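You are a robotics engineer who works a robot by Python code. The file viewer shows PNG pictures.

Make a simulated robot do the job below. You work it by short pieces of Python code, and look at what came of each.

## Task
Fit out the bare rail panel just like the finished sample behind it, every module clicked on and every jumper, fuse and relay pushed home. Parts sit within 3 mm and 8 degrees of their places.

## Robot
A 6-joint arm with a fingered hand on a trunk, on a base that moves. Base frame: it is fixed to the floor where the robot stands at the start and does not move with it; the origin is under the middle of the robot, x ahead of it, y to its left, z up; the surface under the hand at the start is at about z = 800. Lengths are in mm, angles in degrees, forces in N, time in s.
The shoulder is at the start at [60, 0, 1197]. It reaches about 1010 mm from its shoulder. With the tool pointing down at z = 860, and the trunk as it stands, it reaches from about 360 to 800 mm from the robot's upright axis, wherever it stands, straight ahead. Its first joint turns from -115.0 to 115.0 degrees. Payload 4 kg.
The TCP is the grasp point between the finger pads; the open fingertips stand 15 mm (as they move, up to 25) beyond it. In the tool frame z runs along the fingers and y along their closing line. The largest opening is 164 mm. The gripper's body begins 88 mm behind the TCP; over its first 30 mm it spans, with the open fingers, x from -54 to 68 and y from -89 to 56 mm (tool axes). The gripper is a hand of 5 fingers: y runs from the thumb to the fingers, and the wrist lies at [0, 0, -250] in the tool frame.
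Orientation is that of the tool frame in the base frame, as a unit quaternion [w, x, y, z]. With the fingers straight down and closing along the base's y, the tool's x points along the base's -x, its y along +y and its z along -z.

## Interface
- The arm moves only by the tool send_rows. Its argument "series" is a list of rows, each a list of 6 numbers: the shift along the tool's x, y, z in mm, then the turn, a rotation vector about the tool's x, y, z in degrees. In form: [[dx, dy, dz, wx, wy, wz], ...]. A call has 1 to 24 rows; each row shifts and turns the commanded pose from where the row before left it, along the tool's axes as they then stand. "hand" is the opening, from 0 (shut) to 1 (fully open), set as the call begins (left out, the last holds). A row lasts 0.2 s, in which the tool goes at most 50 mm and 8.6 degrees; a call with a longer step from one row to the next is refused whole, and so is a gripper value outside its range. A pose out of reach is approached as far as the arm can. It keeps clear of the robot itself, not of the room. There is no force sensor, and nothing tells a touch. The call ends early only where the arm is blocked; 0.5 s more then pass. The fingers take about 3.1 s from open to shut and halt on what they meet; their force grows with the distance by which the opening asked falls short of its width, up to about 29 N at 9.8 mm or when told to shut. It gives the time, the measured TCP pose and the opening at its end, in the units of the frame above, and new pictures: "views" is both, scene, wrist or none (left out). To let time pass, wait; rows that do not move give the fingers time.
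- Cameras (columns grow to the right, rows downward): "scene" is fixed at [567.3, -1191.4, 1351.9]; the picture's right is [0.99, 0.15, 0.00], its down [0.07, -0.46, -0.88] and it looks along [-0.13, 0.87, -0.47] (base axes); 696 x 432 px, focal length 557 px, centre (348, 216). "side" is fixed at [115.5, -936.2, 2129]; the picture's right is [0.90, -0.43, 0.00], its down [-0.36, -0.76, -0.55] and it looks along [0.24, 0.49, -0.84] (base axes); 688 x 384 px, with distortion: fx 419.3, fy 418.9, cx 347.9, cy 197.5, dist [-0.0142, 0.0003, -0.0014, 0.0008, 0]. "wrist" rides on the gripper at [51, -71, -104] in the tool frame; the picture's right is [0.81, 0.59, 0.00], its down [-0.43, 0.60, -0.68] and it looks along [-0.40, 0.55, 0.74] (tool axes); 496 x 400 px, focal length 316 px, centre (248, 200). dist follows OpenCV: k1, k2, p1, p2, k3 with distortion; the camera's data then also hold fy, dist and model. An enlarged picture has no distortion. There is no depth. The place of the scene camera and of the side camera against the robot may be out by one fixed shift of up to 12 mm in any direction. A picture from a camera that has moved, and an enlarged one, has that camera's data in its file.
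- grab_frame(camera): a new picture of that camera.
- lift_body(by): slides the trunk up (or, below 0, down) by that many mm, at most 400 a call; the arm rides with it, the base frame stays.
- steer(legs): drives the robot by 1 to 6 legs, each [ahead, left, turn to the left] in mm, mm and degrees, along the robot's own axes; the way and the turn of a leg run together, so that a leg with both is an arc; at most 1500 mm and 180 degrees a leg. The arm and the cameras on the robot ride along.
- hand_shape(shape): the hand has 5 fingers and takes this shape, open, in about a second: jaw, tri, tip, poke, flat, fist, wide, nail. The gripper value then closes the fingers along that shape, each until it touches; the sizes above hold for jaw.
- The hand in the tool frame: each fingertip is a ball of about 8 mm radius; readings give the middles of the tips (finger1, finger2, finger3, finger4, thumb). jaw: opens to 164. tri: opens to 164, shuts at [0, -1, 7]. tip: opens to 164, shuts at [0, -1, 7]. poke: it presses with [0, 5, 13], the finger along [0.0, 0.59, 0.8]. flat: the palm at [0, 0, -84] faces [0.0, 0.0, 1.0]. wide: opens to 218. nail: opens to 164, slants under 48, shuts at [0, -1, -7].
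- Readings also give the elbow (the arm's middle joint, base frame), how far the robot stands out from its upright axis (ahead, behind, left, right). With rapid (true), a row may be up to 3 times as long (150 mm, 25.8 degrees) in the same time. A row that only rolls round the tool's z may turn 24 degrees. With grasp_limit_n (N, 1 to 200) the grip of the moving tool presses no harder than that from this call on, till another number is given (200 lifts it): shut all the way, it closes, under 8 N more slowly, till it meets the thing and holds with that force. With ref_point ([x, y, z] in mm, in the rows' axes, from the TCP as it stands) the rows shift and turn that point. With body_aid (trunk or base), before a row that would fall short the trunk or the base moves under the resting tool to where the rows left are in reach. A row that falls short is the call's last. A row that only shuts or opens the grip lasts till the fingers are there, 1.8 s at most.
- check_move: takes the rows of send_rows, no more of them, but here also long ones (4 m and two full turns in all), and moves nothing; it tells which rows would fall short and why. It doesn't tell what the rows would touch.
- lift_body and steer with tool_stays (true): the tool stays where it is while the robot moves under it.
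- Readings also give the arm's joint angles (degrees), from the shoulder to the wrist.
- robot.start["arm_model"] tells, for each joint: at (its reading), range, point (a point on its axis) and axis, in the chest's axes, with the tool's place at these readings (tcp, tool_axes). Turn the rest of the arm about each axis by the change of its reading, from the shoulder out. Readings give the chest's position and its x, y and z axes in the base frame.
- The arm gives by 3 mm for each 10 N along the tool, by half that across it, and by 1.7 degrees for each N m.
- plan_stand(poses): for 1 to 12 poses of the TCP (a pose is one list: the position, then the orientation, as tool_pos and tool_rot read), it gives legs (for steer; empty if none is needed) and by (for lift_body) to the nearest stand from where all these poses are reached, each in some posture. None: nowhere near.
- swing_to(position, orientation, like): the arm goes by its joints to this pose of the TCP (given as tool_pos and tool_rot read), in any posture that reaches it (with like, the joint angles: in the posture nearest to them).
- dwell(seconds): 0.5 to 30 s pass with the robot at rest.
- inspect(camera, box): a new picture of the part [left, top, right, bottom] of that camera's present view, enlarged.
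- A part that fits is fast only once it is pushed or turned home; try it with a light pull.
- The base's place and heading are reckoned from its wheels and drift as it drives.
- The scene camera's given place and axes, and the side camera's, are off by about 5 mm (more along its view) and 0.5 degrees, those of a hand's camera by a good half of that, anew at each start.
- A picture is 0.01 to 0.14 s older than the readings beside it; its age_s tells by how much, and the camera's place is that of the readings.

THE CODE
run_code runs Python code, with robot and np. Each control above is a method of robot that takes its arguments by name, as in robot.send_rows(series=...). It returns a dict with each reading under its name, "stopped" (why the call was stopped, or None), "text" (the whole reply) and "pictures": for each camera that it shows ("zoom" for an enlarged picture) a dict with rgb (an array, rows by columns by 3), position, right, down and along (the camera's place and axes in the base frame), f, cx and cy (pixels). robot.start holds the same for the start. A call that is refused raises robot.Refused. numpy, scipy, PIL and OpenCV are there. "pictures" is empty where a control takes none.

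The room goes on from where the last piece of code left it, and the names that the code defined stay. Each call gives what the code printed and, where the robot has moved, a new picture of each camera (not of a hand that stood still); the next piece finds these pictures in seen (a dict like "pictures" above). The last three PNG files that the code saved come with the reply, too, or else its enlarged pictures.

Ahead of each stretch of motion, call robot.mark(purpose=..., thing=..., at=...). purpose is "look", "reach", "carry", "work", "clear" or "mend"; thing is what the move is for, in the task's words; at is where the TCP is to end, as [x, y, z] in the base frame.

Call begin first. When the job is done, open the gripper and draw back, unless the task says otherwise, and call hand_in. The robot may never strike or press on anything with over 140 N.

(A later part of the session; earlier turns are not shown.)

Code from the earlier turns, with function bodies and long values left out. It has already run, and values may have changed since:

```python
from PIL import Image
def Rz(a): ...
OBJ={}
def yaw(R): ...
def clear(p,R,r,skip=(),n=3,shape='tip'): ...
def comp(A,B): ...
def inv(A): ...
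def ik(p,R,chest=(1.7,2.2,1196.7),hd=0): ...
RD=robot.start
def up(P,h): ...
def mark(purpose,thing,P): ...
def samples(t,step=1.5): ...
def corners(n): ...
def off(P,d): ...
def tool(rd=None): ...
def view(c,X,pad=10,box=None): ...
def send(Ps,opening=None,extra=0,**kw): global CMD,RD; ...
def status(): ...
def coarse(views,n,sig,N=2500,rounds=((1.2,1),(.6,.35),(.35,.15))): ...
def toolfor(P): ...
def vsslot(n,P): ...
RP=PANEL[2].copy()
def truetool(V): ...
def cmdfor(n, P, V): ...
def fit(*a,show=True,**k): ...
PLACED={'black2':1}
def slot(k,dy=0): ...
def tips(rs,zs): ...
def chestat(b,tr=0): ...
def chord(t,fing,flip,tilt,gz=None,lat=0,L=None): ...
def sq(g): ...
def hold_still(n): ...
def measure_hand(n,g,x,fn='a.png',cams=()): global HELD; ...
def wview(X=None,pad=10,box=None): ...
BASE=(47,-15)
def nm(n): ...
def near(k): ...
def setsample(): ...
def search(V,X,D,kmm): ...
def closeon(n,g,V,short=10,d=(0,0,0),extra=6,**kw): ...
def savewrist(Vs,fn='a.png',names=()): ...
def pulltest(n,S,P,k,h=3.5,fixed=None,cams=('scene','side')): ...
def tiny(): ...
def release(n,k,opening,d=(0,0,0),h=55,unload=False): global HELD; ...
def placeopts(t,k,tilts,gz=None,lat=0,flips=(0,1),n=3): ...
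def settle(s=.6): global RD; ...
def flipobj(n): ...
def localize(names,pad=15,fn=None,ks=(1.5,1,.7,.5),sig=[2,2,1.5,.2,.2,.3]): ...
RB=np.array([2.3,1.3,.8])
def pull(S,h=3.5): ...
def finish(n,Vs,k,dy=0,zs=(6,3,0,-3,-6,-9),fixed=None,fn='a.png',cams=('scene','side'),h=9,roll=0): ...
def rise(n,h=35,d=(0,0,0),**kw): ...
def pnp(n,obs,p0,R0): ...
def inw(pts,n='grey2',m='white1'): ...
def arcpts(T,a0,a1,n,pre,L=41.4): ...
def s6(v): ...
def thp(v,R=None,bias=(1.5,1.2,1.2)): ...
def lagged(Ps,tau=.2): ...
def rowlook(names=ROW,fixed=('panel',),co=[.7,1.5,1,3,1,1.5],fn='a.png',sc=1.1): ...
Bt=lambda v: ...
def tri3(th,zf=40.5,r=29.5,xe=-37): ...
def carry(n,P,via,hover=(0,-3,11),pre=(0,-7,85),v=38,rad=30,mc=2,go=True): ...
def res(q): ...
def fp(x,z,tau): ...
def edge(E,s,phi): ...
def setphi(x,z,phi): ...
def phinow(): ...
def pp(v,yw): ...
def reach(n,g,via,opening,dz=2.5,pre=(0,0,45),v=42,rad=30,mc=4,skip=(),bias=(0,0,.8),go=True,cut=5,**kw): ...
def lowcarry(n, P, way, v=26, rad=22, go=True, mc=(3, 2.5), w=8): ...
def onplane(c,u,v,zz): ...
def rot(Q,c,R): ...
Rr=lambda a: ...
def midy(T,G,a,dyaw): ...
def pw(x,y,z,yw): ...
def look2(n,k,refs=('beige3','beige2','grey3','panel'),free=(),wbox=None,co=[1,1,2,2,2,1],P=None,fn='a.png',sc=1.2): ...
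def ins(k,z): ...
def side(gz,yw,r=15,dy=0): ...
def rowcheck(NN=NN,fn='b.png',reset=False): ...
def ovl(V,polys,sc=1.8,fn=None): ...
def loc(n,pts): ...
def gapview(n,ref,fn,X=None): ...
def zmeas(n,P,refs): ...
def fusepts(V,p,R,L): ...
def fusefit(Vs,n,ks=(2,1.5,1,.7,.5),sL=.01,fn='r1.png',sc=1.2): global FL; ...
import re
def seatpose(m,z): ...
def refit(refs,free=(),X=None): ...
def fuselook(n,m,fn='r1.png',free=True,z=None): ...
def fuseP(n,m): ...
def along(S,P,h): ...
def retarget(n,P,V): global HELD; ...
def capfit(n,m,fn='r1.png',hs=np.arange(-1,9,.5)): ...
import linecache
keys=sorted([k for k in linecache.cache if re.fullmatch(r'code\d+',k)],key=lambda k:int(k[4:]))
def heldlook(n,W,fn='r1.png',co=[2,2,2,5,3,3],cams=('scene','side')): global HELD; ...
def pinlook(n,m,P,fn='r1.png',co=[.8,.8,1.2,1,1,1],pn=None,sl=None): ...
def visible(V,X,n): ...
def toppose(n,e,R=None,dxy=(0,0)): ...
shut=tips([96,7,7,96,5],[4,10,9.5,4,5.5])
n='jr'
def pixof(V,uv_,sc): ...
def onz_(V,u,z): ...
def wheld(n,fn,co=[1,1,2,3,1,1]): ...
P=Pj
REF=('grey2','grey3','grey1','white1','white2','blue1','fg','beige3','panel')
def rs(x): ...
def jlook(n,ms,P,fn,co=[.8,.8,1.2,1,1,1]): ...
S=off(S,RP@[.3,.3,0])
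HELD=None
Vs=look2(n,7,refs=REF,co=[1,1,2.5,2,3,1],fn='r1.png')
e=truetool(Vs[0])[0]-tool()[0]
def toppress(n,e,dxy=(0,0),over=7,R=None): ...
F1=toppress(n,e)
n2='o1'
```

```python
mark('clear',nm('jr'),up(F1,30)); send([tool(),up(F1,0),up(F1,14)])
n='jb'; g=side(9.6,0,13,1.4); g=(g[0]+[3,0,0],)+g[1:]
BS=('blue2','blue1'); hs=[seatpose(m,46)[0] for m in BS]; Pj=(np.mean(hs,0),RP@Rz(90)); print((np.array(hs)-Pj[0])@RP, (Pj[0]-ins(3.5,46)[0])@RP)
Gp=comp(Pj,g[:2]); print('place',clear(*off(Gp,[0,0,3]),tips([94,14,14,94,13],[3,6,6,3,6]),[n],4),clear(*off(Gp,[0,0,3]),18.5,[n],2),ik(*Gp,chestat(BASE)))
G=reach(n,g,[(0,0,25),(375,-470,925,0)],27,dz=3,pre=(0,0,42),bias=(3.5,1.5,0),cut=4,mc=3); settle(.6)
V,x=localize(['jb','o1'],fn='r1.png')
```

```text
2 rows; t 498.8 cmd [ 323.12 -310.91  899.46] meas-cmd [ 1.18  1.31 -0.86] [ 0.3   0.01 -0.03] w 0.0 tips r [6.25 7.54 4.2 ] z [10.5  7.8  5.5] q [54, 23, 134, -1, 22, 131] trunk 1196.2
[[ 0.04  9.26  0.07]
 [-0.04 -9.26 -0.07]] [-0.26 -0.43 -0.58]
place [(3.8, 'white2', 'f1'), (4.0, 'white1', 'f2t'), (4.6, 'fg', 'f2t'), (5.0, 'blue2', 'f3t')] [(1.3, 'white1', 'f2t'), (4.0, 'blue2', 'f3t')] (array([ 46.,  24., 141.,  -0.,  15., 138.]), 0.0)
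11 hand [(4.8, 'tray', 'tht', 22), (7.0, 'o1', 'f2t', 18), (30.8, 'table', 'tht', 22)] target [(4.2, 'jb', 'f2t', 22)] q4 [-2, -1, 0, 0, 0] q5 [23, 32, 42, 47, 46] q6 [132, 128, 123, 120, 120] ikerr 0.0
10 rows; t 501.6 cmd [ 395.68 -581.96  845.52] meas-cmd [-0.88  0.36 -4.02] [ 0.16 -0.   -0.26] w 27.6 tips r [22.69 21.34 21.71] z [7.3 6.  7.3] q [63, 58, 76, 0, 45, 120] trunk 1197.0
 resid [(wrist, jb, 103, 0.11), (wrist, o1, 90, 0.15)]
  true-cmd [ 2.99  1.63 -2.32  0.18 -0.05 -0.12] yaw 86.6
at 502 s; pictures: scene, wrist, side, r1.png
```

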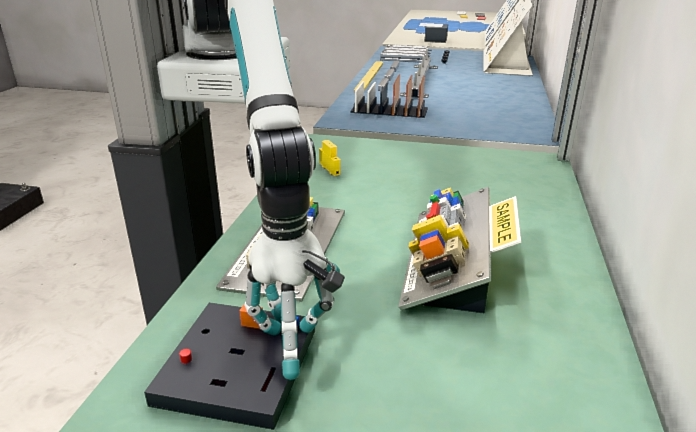

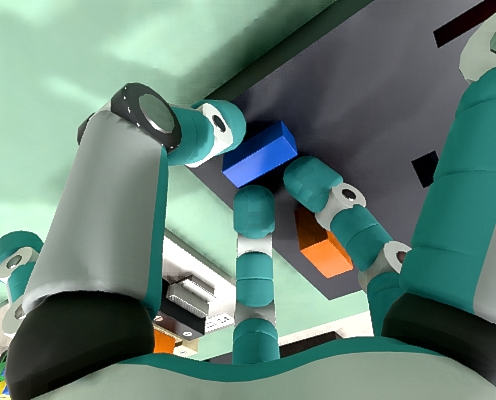

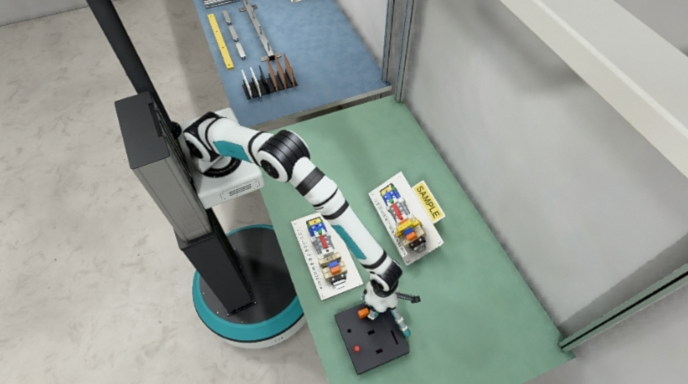

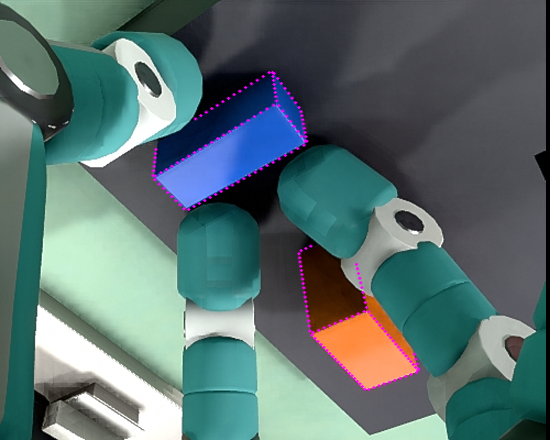

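```python
closeon(n,g,V,short=7,d=(0,0,-.5),extra=8,grasp_limit_n=5); print(RD['fingertips'])
Vs=measure_hand(n,g,x,None,cams=()); H0=HELD[1]
T=tool(); mark('carry',nm(n),off(toolfor(Pj),-RB)); send([T]+[up(T,h) for h in (3,6,10,15)]); W,Vs=wheld(n,'r2.png'); print(H0[0])
```

```text
corr [-0.1  -0.51 -1.18]
9 rows; t 504.3 cmd [ 396.19 -582.08  844.35] meas-cmd [-0.99  0.98 -2.85] [ 0.27  0.03 -0.07] w 10.1 tips r [13.34 13.85 12.4 ] z [7.1 7.  7.1] q [63, 58, 76, 0, 45, 120] trunk 1197.0
[[99.5, -31.8, 0.9], [8.1, 10.6, 7.1], [-8.0, 11.3, 7.0], [-97.3, -32.3, 0.7], [-0.1, -12.4, 7.1]]
 resid [(wrist, jb, 54, 0.04)]
  in hand vs plan: shift [-1.01  0.88 -0.51] turn [ 0.39 -0.67 -0.65]
4 rows; t 505.6 cmd [ 396.19 -582.08  859.35] meas-cmd [ 1.71  1.28 -0.95] [ 0.1   0.03 -0.07] w 9.2 tips r [13.34 13.85 12.4 ] z [7.1 7.  7.1] q [63, 56, 76, 0, 46, 120] trunk 1197.0
 resid [(wrist, jb, 58, 0.04), (scene, jb, 2, 0.24)]
   [ 400.37 -583.61  840.86] [-0.51 -0.29 89.37]
   in hand [ 3.75 -0.2  18.35] [[97.9, -32.5, 1.3], [8.1, 10.6, 7.1], [-8.0, 11.3, 7.0], [-94.0, -30.4, 3.2], [-0.1, -12.4, 7.1]]
[ 3.91 -0.46 17.11]
at 506 s; pictures: scene, wrist, side, r2.png
```

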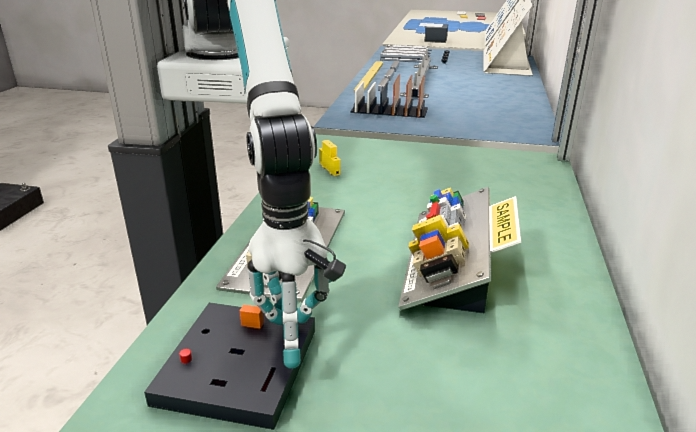

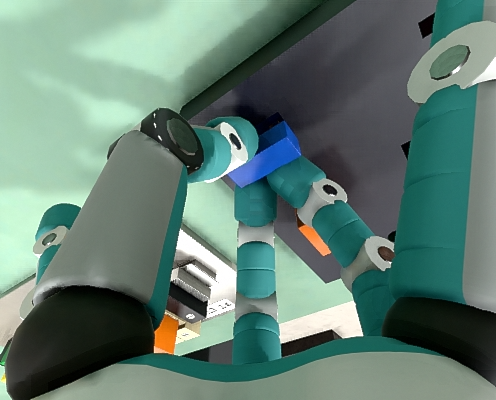

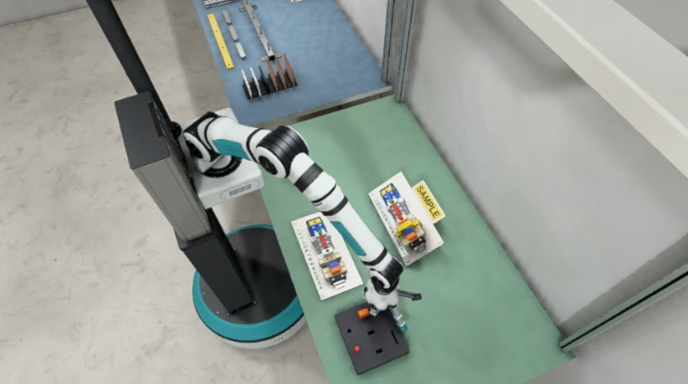

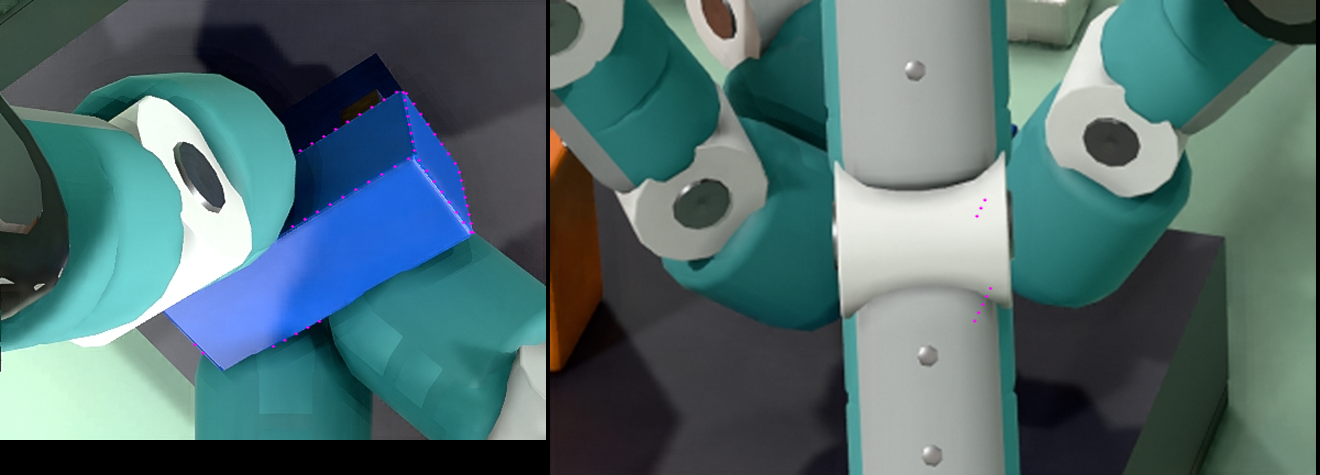

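```python
V0=wview(box=[215,105,315,195]); T=tool(); send([T,up(T,6),up(T,16),up(T,26)]); V1=wview(box=[215,105,315,195]); W,Vs=wheld(n,None)
Image.fromarray(np.hstack([V0['rgb'],V1['rgb']])).save('r1.png')
```

```text
3 rows; t 506.6 cmd [ 396.19 -582.08  885.35] meas-cmd [ 1.31  1.68 -0.25] [ 0.1   0.03 -0.07] w 8.3 tips r [13.34 13.85 12.4 ] z [7.1 7.  7.1] q [63, 53, 77, 0, 48, 120] trunk 1196.9
 resid [(wrist, jb, 57, 0.06), (scene, jb, 4, 0.21)]
   [ 399.87 -583.    866.49] [-0.69 -0.41 89.88]
   in hand [ 3.54 -0.09 19.42] [[97.9, -32.5, 1.3], [8.1, 10.6, 7.1], [-8.0, 11.3, 7.0], [-94.0, -30.4, 3.2], [-0.1, -12.4, 7.1]]
at 507 s; pictures: scene, wrist, side, r1.png
```

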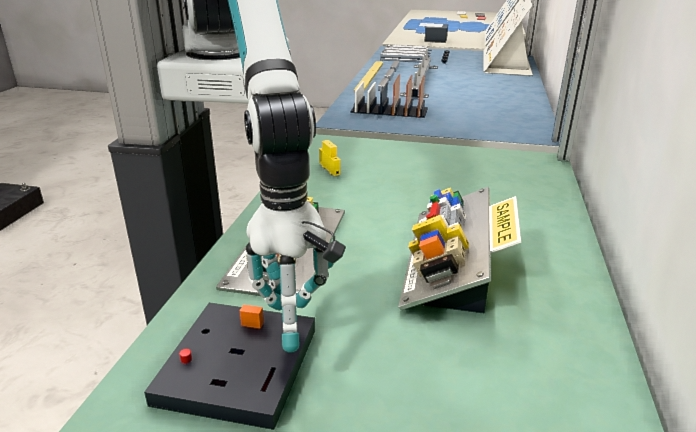

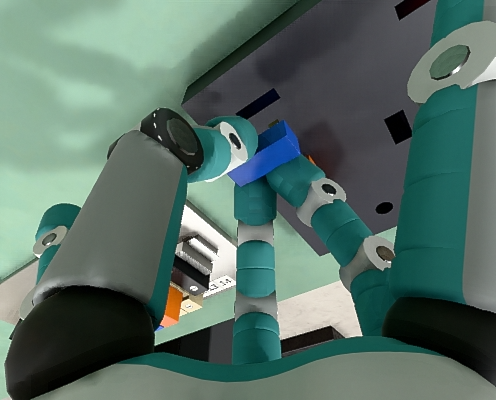

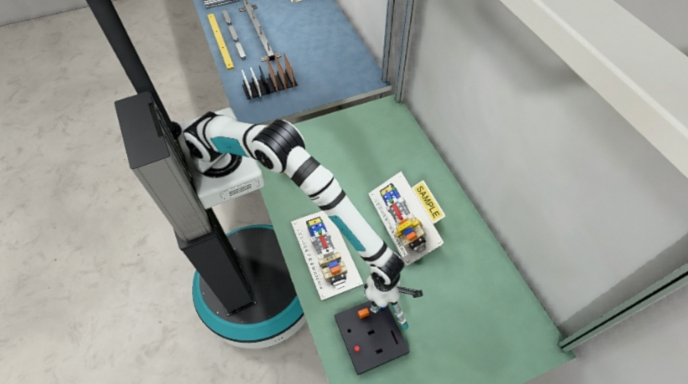

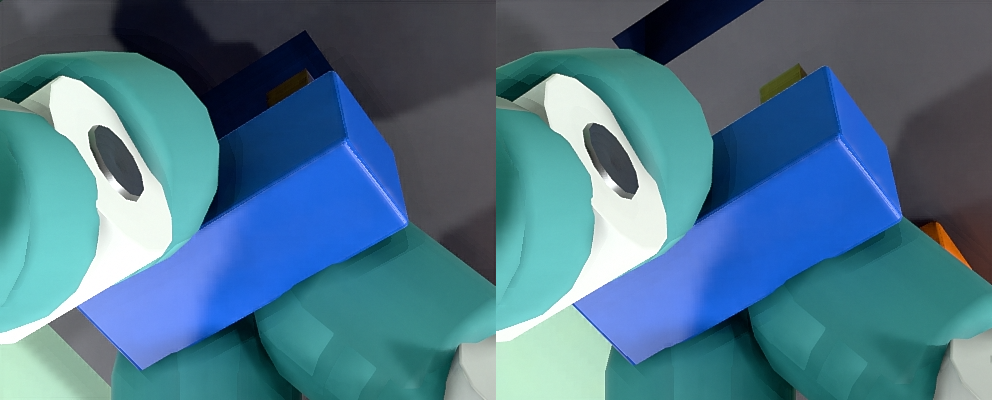

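```python
send(hold_still(3),grasp_limit_n=2); V0=wview(box=[215,105,315,195]); W,Vs=wheld(n,None)
settle(1.5); status(); V1=wview(box=[215,105,315,195]); W,Vs=wheld(n,None)
Image.fromarray(np.hstack([V0['rgb'],V1['rgb']])).save('r2.png')
```

```text
3 rows; t 507.7 cmd [ 396.19 -582.08  885.35] meas-cmd [ 1.31  1.58 -0.35] [ 0.27  0.03 -0.07] w 7.9 tips r [13.34 13.85 13.1 ] z [7.1 7.  8.4] q [63, 53, 77, 0, 48, 120] trunk 1197.0
 resid [(wrist, jb, 60, 0.05), (scene, jb, 1, 0.14)]
   [ 399.65 -583.03  866.13] [ 1.48 -0.33 89.61]
   in hand [ 3.48  0.13 19.69] [[103.7, -34.1, -3.8], [8.1, 10.6, 7.1], [-8.0, 11.3, 7.0], [-102.5, -34.1, -3.0], [-0.2, -13.1, 8.4]]
t 509.2 cmd [ 396.19 -582.08  885.35] meas-cmd [ 1.31  1.58 -0.35] [ 0.27  0.03 -0.07] w 7.9 tips r [13.34 13.85 14.21] z [7.1 7.  8.1] q [63, 53, 77, 0, 48, 120] trunk 1197.0
 resid [(wrist, jb, 60, 0.06), (scene, jb, 3, 0.23)]
   [ 399.79 -583.06  866.28] [ 1.77 -0.4  89.5 ]
   in hand [ 3.5  -0.   19.53] [[105.9, -34.5, -4.9], [8.1, 10.6, 7.1], [-8.0, 11.3, 7.0], [-104.2, -33.9, -2.6], [0.4, -14.2, 8.1]]
at 509 s; pictures: scene, wrist, side, r2.png
```

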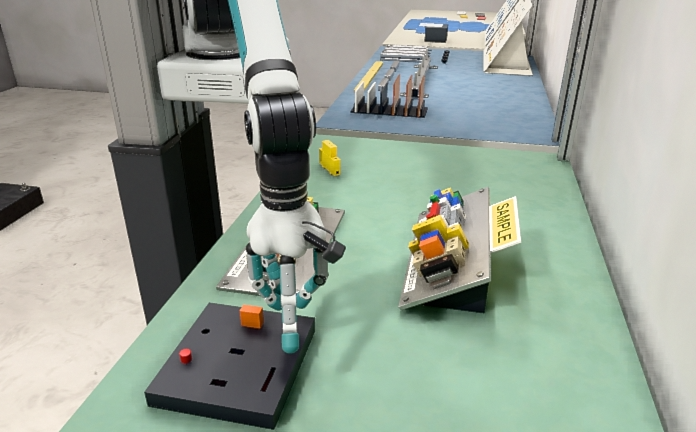

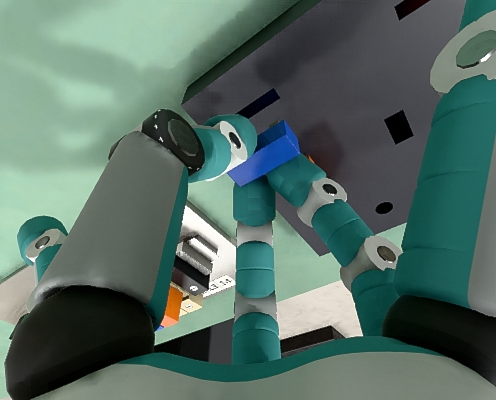

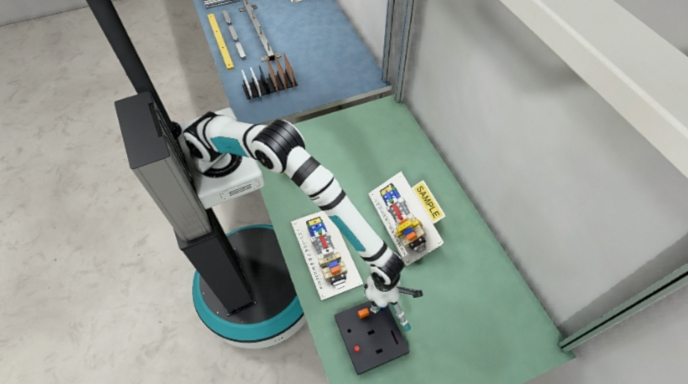

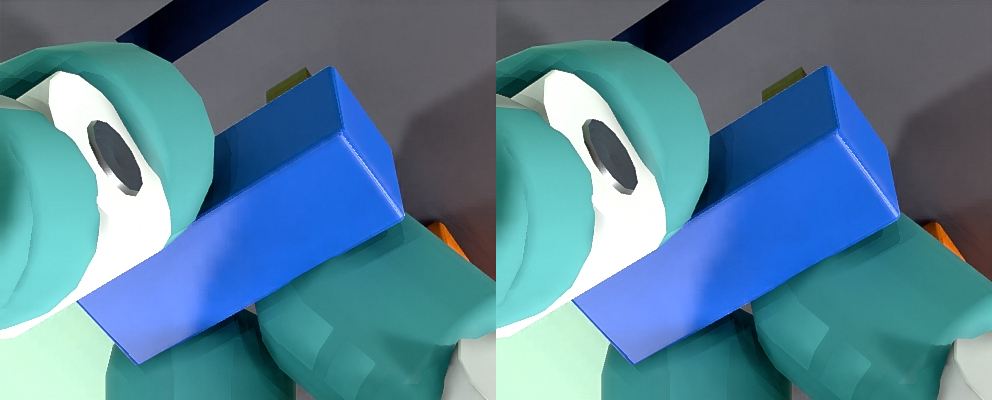

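```python
P=Pj; lowcarry(n,P,[(393,-540,893,86.5),(372,-380,903,86.5),('r',10,-8,46),('r',0,1,38),('r',0,1,24)],v=30,rad=22,mc=(3,2))
REF=('earth','black2','white1','grey2','grey3','jr','fg','panel')
Vs=look2(n,7,refs=REF,free=BS,co=[2,2,2,2,1,1],fn='r1.png'); 
for m in BS: vsslot(m,slot(PLACED[m]))
hs=[seatpose(m,46)[0] for m in BS]; P=Pj=(np.mean(hs,0),RP@Rz(90)); print((np.array(hs)-Pj[0])@RP); vsslot(n,P); print(RD['fingertips'],comp(inv(truetool(Vs[0])),OBJ[n][1:])[0])
```

```text
15 hand [(13.0, 'fg', 'f2t', 30), (23.0, 'white1', 'f2t', 31), (27.7, 'blue2', 'tht', 31), (28.0, 'earth', 'f3t', 31)] part [(5.2, 'fg', 31), (13.3, 'blue2', 32), (13.5, 'blue1', 32), (15.6, 'white1', 27)] q5 [49, 39, 30, 21, 16] q6 [120, 121, 126, 133, 134] ikerr 0.0
14 rows; t 512.9 cmd [ 328.34 -243.71  897.5 ] meas-cmd [ 1.36  0.71 -0.1 ] [ 0.08 -0.16  0.  ] w 8.0 tips r [13.34 13.85 14.21] z [7.1 7.  8.1] q [47, 18, 143, 3, 16, 132] trunk 1196.5
  true-cmd [ 2.87  2.09  1.08  0.01 -0.2   0.18]
   blue2 vs place [ 0.01 -0.8  -0.42] [-0.09 -0.15 -0.16]
   blue1 vs place [ 0.03 -1.37 -0.4 ] [-0.15 -0.26 -0.14]
[[ 0.04  9.26 -0.01]
 [-0.04 -9.26  0.01]]
   jb vs place [ 1.96 -1.3  25.52] [-0.43 -0.14  0.4 ]
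[[106.4, -34.2, -4.9], [8.1, 10.6, 7.1], [-8.0, 11.3, 7.0], [-104.2, -33.9, -2.6], [0.4, -14.2, 8.1]] [ 3.96 -0.86 18.15]
at 513 s; pictures: scene, wrist, side, r1.png
```

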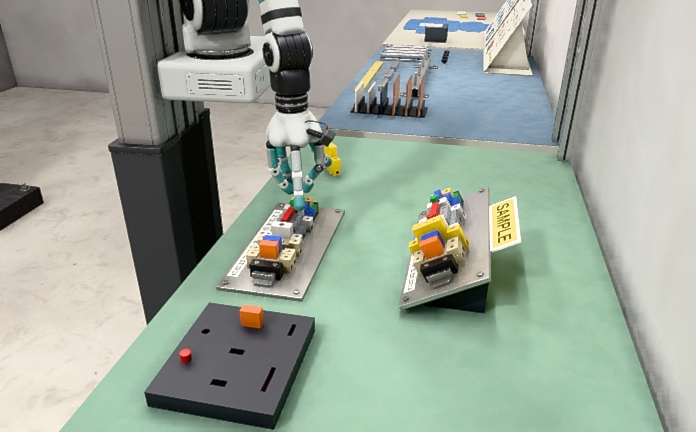

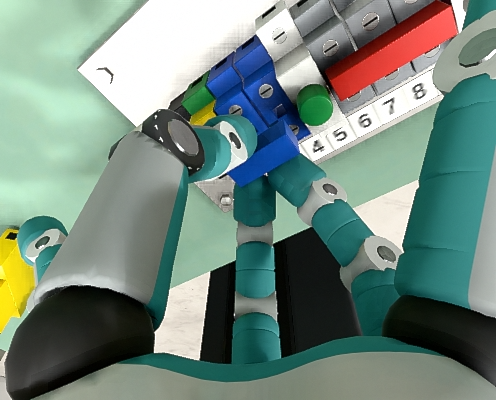

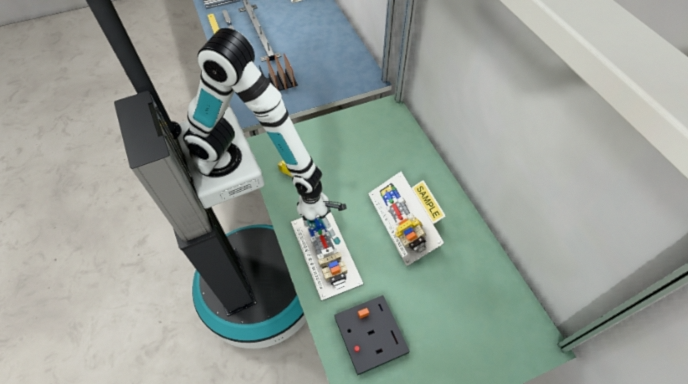

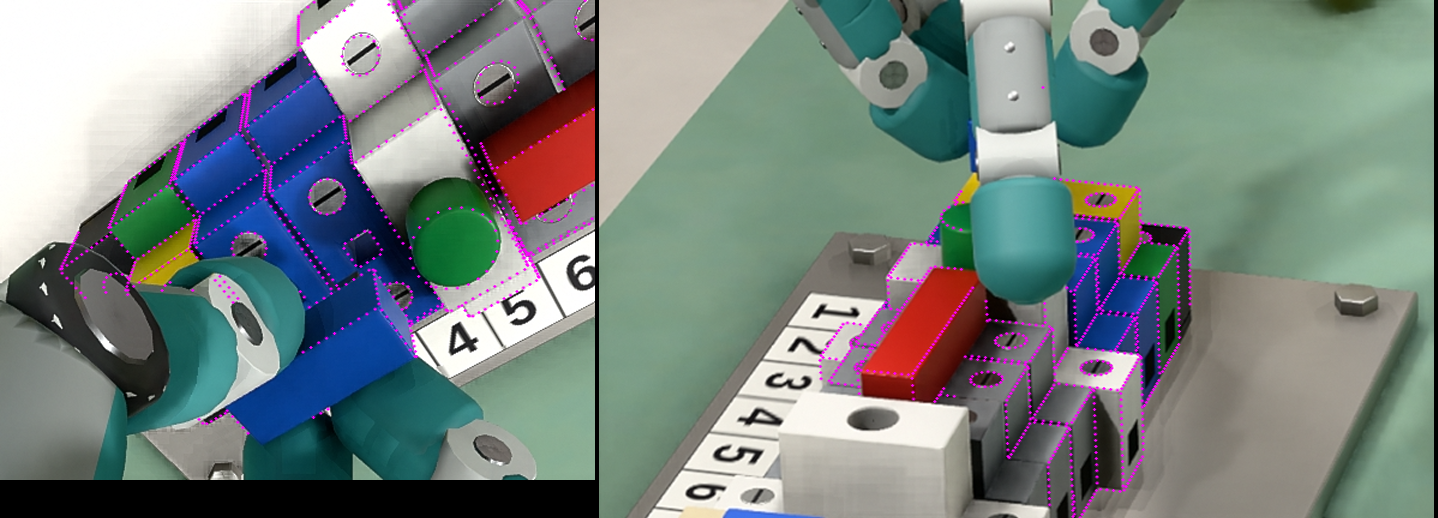

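```python
Pb,_=samples('jb',1.); Vp=view('scene',corners(n),8); Vq=view('side',corners(n),12); Wz=wview(corners(n),8); Wz['cam']=Vs[0]['cam']
Q=comp(truetool(Vs[0]),HELD[1]); A=loc(n,Pb); B=Q[0]+Pb@Q[1].T
ovl(Vp,[(A,(255,0,255)),(B,(255,255,0))],1.8,'r2.png'); ovl(Wz,[(A[::2],(255,0,255)),(B[::2],(255,255,0))],1.8,'r3.png'); ovl(Vq,[(A[::2],(255,0,255)),(B[::2],(255,255,0))],1.2,'r1.png');
```

```text
at 513 s; pictures: r2.png, r3.png, r1.png
```

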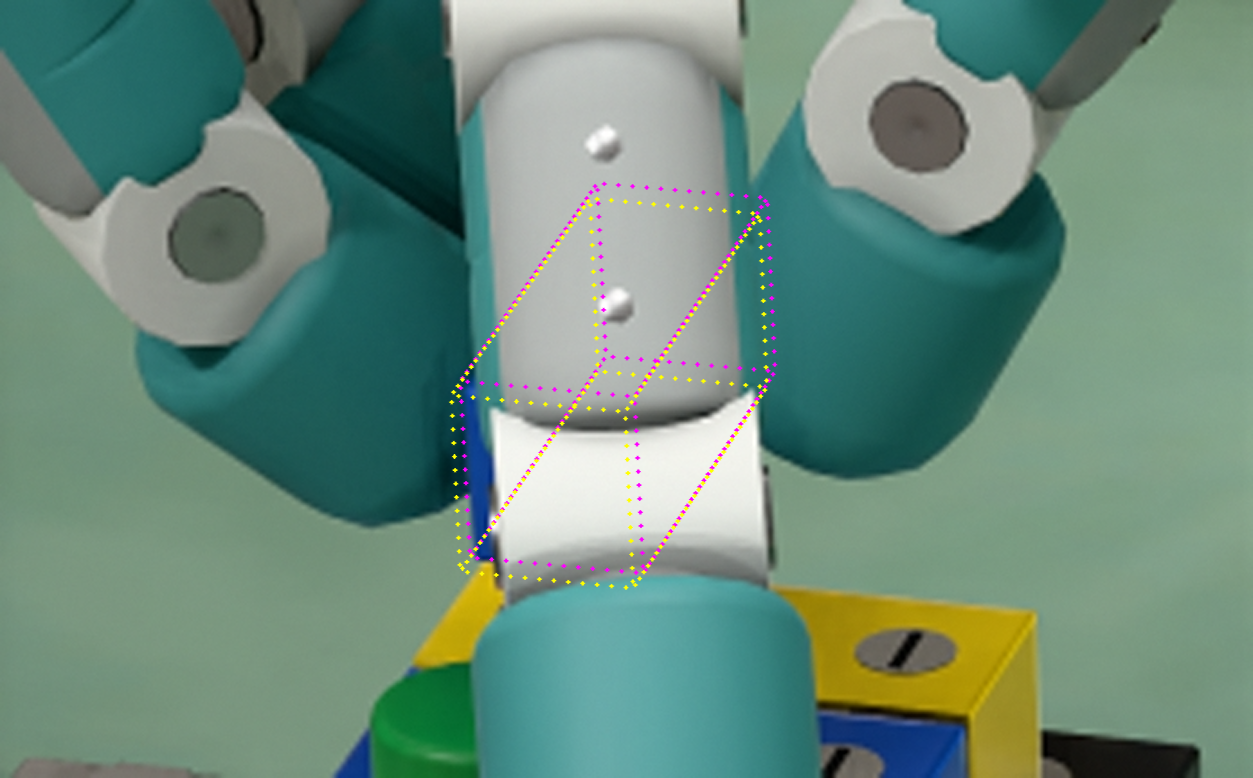

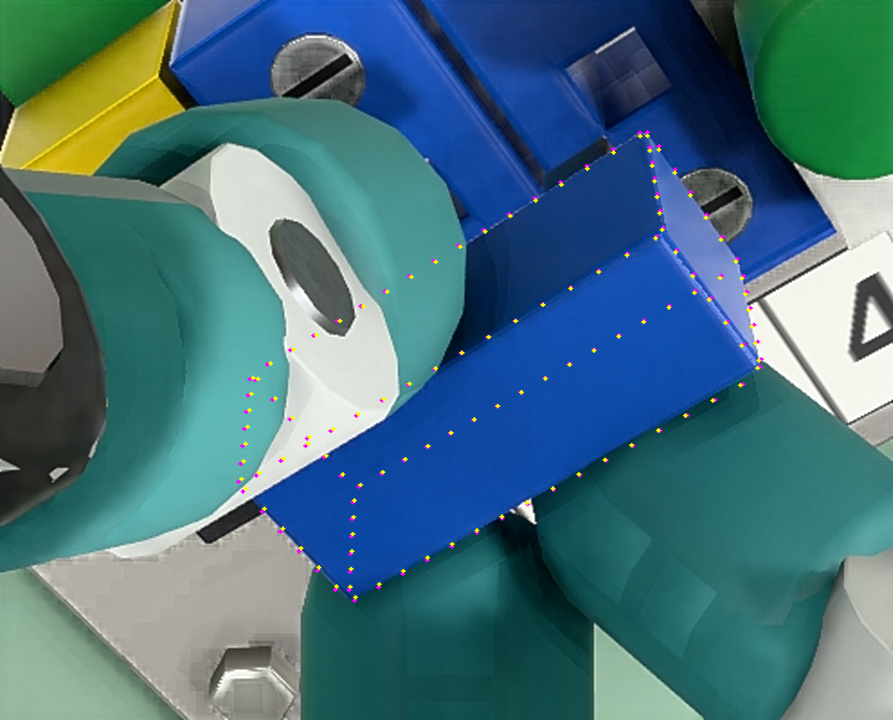

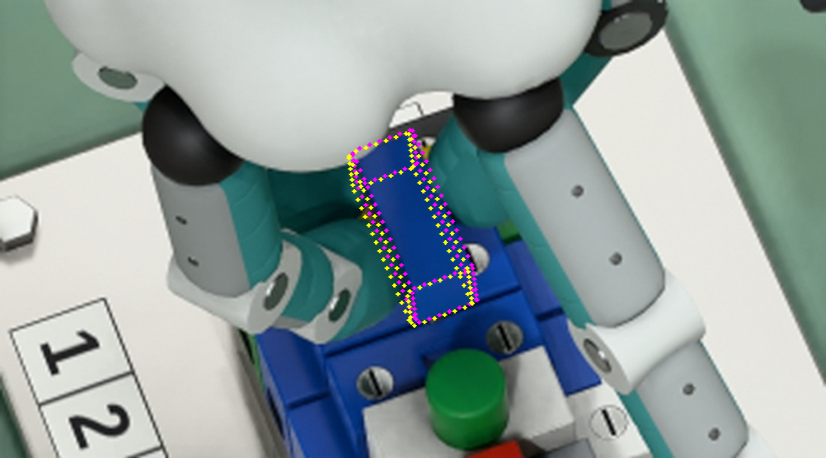

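```python
mark('work',nm(n),toolfor(P)); REF=('earth','black2','white1','grey2','blue1','blue2','jr','fg','panel')
S=cmdfor(n,P,Vs[0]); HELD=(n,comp(inv(S),P)); T=tool(); send([T,(S[0]+[0,0,23.5],S[1]),up(S,17),up(S,12)]); OBJ[n][1:]=up(P,12)
Vs,p,e=jlook(n,BS,P,'r1.png')
```

```text
3 rows; t 514.4 cmd [ 327.   -245.55  883.99] meas-cmd [ 1.5   0.05 -0.29] [ 0.22  0.05 -0.17] w 8.0 tips r [13.34 13.85 14.21] z [7.1 7.  8.1] q [47, 21, 142, 2, 14, 134] trunk 1196.5
   jb vs place [-1.55 -0.84 11.95] [0.29 0.15 0.06]
   true-cmd [3.77 0.5  1.01] in hand [ 3.96 -0.85 18.14]
   prongs vs holes [(np.float64(0.8), np.float64(-1.3), np.float64(2.6)), (np.float64(0.7), np.float64(-1.8), np.float64(2.5))]
at 514 s; pictures: scene, wrist, side, r1.png
```

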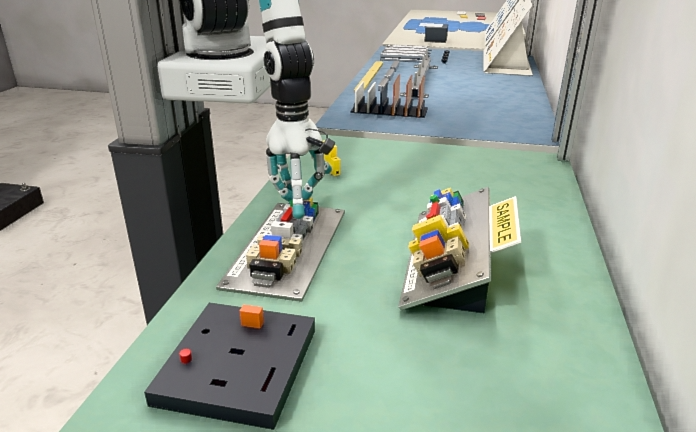

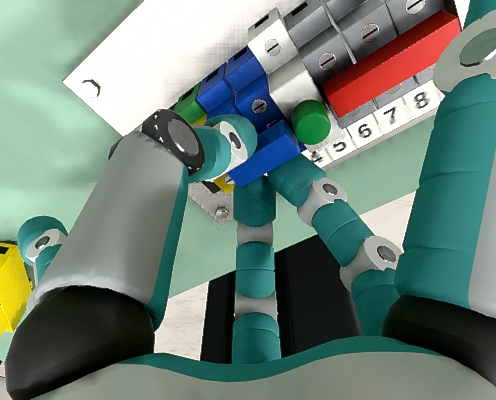

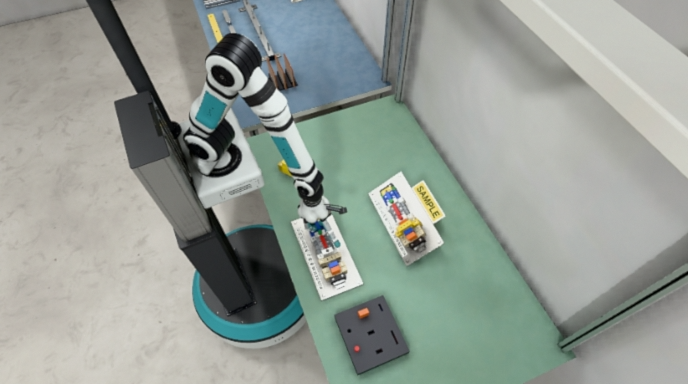

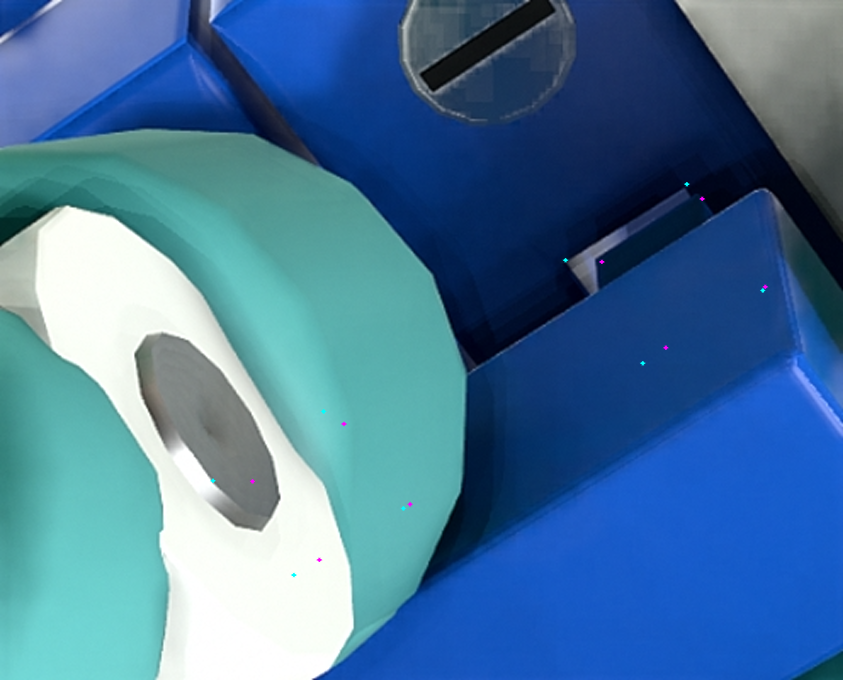

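```python
S=off(S,RP@[-.8,1.4,0]); send([tool(),up(S,11.3)]); OBJ[n][1:]=up(P,11.3); Vs,p,e=jlook(n,BS,P,'r2.png')
if max(abs(p[:2]))<.8:
    S=off(S,-P[1]@[p[0]*.7,p[1]*.7,0]); send([tool()]+[up(S,z) for z in (10.2,8.5,6.8)]); OBJ[n][1:]=up(P,6.7); Vs,p,e=jlook(n,BS,P,'r1.png',co=[.8,.8,2,2,1.5,1])
```

```text
1 rows; t 514.9 cmd [ 326.28 -244.1   883.29] meas-cmd [ 2.32  0.2  -1.29] [ 0.13 -0.03 -0.17] w 8.0 tips r [13.34 13.85 14.21] z [7.1 7.  8.1] q [47, 21, 142, 2, 14, 134] trunk 1196.5
   jb vs place [ 0.06  0.26 11.5 ] [ 0.13  0.47 -0.08]
   true-cmd [3.47 0.77 1.41] in hand [ 4.   -0.85 18.29]
   prongs vs holes [(np.float64(-0.3), np.float64(0.2), np.float64(2.2)), (np.float64(-0.3), np.float64(-0.3), np.float64(2.1))]
3 rows; t 516.0 cmd [ 326.46 -244.15  878.79] meas-cmd [ 0.04  0.85 -0.39] [ 0.13 -0.03 -0.17] w 8.3 tips r [13.34 13.85 14.21] z [7.1 7.  8.1] q [47, 22, 142, 2, 13, 134] trunk 1196.5
   jb vs place [0.52 0.43 6.14] [-0.63  0.4  -0.22]
   true-cmd [3.03 1.45 0.28] in hand [ 4.16 -0.99 18.03]
   prongs vs holes [(np.float64(-0.3), np.float64(0.7), np.float64(-3.2)), (np.float64(-0.3), np.float64(0.2), np.float64(-3.3))]
at 516 s; pictures: scene, wrist, side, r2.png, r1.png
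```

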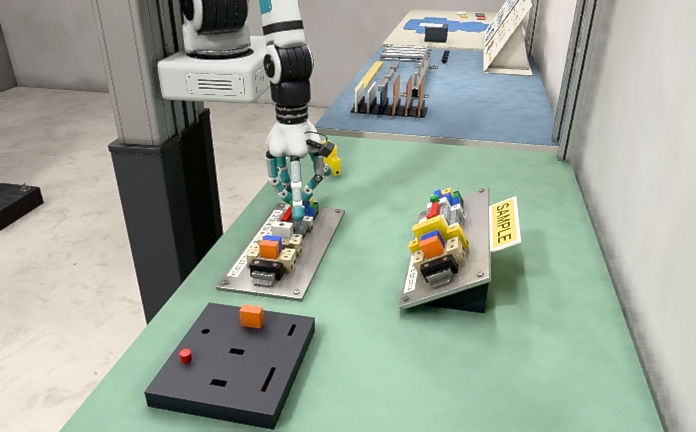

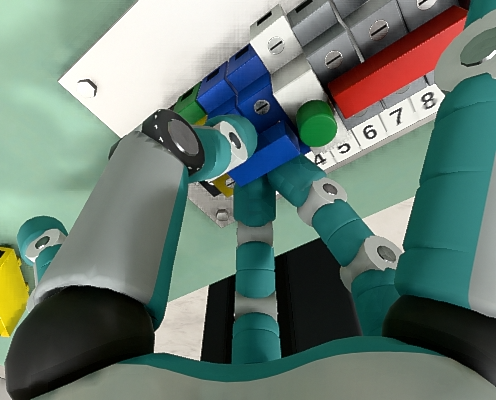

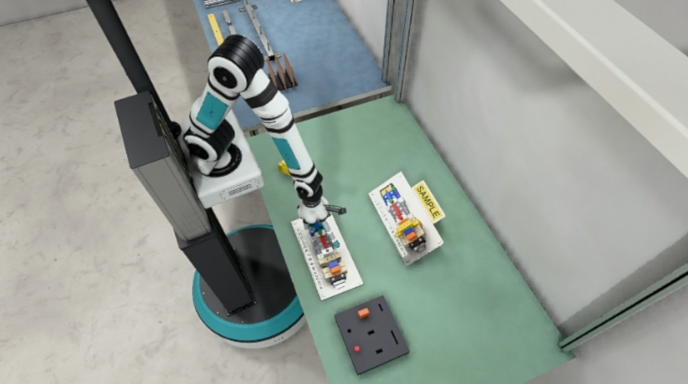

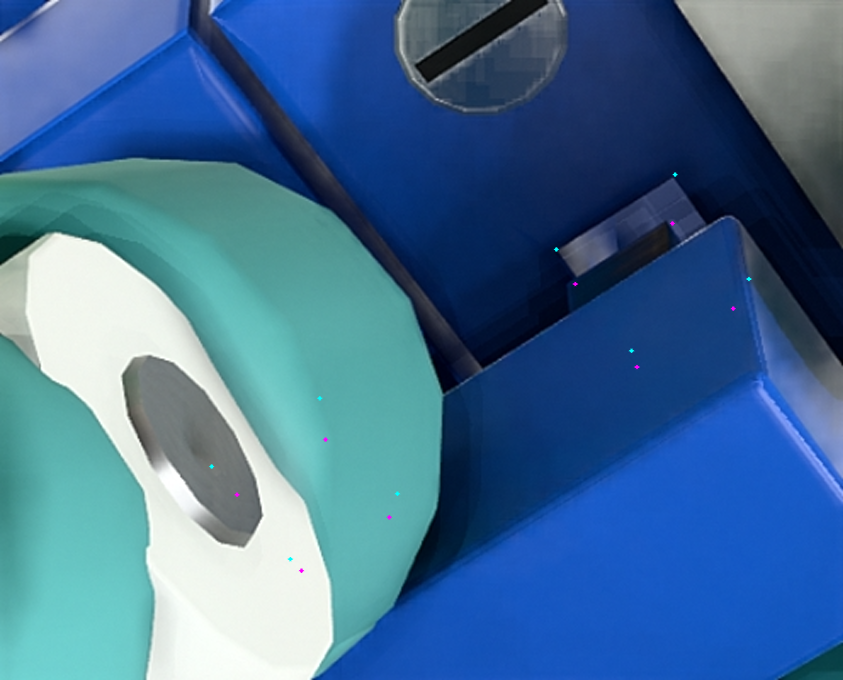

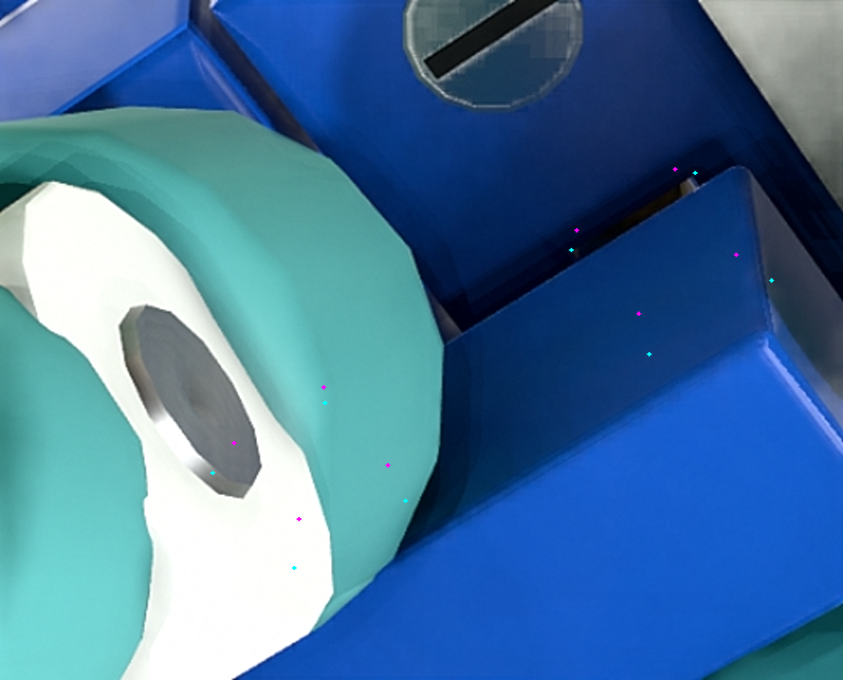

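```python
S=off(S,RP@[.2,-.3,0]); send([tool(),up(S,5),up(S,3.8)]); send(hold_still(2),opening=19,grasp_limit_n=20); HELD=None; PLACED[n]=3.5; OBJ[n][1:]=up(P,.5)
Vs=look2(n,7,refs=REF,co=[1,1,2.5,2,3,1],fn='r2.png'); p,_=vsslot(n,P); e=truetool(Vs[0])[0]-tool()[0]
F1=toppose(n,e,dxy=(0,2)); print(clear(*off(F1,e),shut,[n],4)); assert p[2]<2
F1=toppress(n,e,dxy=(0,2))
```

```text
2 rows; t 516.7 cmd [ 326.65 -244.47  875.79] meas-cmd [ 0.85  0.17 -0.39] [ 0.22  0.05 -0.17] w 8.3 tips r [13.34 13.85 14.21] z [7.1 7.  8.1] q [47, 22, 142, 2, 13, 133] trunk 1196.5
2 rows; t 518.4 cmd [ 326.65 -244.47  875.79] meas-cmd [ 0.95  0.07 -0.19] [ 0.13 -0.03 -0.17] w 19.4 tips r [18.56 17.74 18.1 ] z [7.1 6.3 7. ] q [47, 22, 142, 2, 13, 133] trunk 1196.5
  true-cmd [ 3.22  1.26  0.92  0.05 -0.11 -0.06]
   jb vs place [-0.05  0.11  0.31] [-0.53  0.39  0.21]
[(4.4, 'fg', 'f2t'), (10.1, 'white1', 'f2t'), (11.8, 'blue1', 'f2t'), (12.1, 'blue2', 'f2t')]
2 rows; t 519.2 cmd [ 327.75 -246.92  889.38] meas-cmd [ 0.65  0.12 -0.48] [ 0.13 -0.03 -0.17] w 19.3 tips r [17.15 17.74 18.1 ] z [7.  6.3 7. ] q [47, 20, 142, 2, 15, 133] trunk 1196.5
1 rows; t 520.5 cmd [ 327.75 -246.92  889.38] meas-cmd [ 0.55  0.22 -0.58] [ 0.13 -0.03 -0.17] w 0.0 tips r [7.61 7.96 4.61] z [10.1  7.7  7. ] q [47, 20, 142, 2, 15, 133] trunk 1196.5
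4 rows; t 521.9 cmd [ 327.75 -246.92  877.38] meas-cmd [-1.35 -1.08  7.52] [-0.27  0.06 -0.34] w 0.0 tips r [5.39 7.38 5.3 ] z [8.8 7.8 7.5] q [47, 21, 142, 0, 14, 135] trunk 1197.4
at 522 s; pictures: scene, wrist, side, r2.png
```

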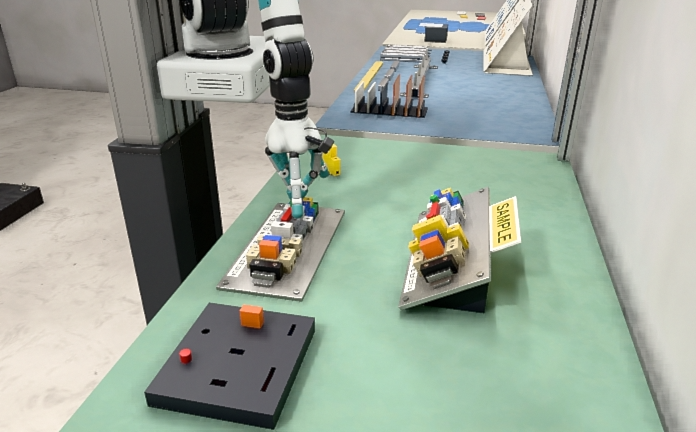

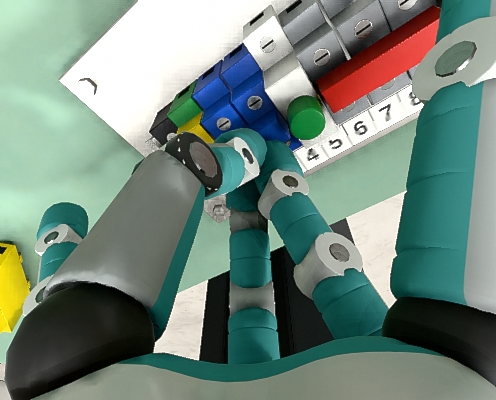

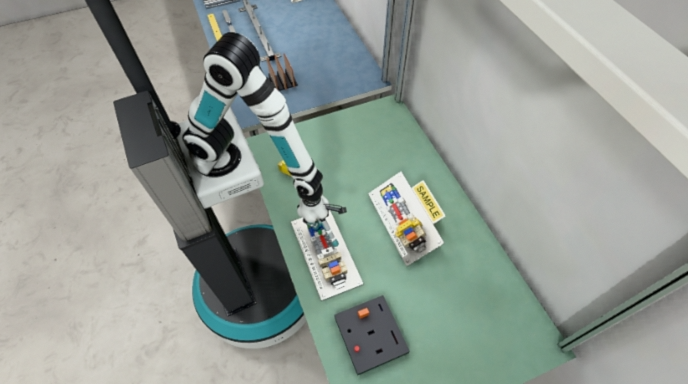

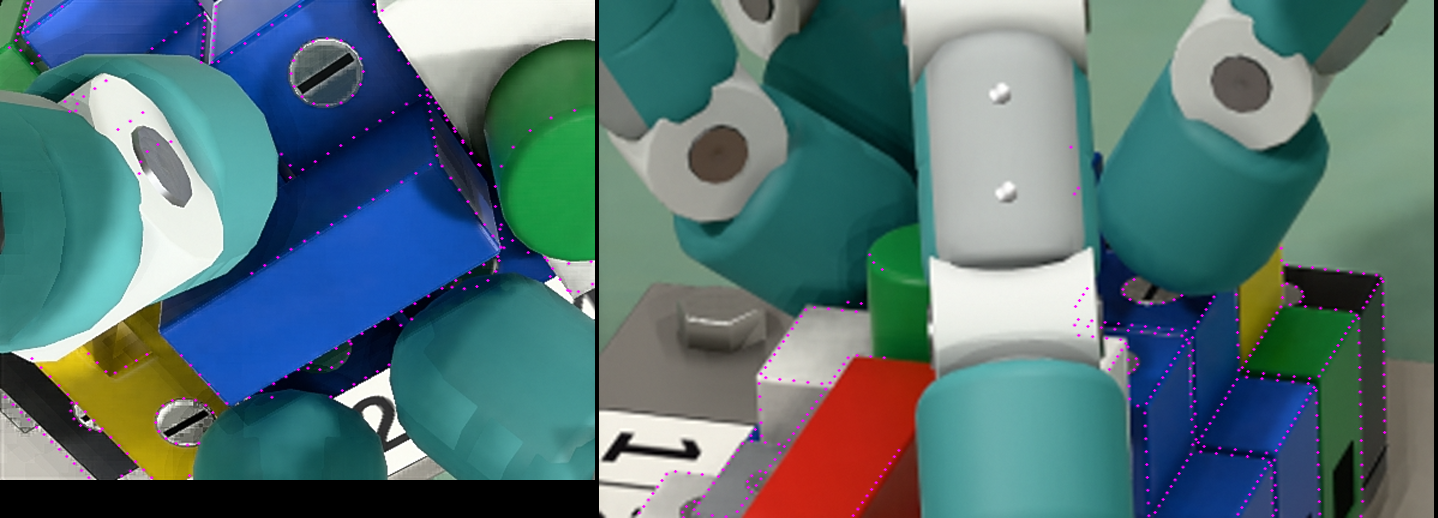

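```python
mark('clear',nm('jb'),up(F1,30)); send([tool(),up(F1,0),up(F1,16)])
n='o1'; g=chord('relay',2,1,-10,23,.7); Pp=comp((seatpose('beige3',30)[0],RP),g[:2]); print(RP.T@(comp((np.zeros(3),RP),g[:2])[0]), clear(*off(Pp,[0,0,4.5]),sq(g),[n],3),clear(*off(Pp,[0,0,4.5]),g[2]+3,[n],2))
G=reach(n,g,[(0,0,28),(338,-470,930,0)],45,dz=3,pre=(0,0,42),bias=(3,1.8,-1.2),cut=4,mc=3); settle(.6)
V,x=localize(['o1','fr'],fn='r1.png')
```

```text
2 rows; t 522.7 cmd [ 327.75 -246.92  900.38] meas-cmd [0.25 1.22 0.62] [ 0.05 -0.11 -0.17] w 0.0 tips r [5.94 7.11 4.4 ] z [10.6  8.4  7.9] q [47, 18, 143, 1, 17, 134] trunk 1196.2
[ 0.    5.44 31.19] [(1.2, 'white2', 'f3t'), (4.9, 'jr', 'f3t'), (9.2, 'black1', 'f1')] [(0.6, 'white2', 'f3t'), (1.2, 'jr', 'f3t')]
12 hand [(15.2, 'tray', 'f1', 24), (30.9, 'fg', 'f2t', 1), (38.1, 'jb', 'f3t', 1)] target [(5.4, 'o1', 'tht', 22)] q4 [1, 3, 4, 5, 5] q5 [18, 29, 44, 58, 57] q6 [135, 130, 128, 129, 129] ikerr 0.0
11 rows; t 525.9 cmd [ 338.05 -576.41  861.14] meas-cmd [ 2.75  0.41 -1.24] [-0.2  -0.09  0.22] w 44.2 tips r [31.21 30.77 31.  ] z [7.5 7.1 7.8] q [69, 58, 73, 4, 57, 129] trunk 1196.4
 resid [(wrist, o1, 144, 0.11)]
  true-cmd [ 5.97 -0.54  1.29 -0.23 -0.06  0.21] yaw -4.1
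at 527 s; pictures: scene, wrist, side, r1.png
```

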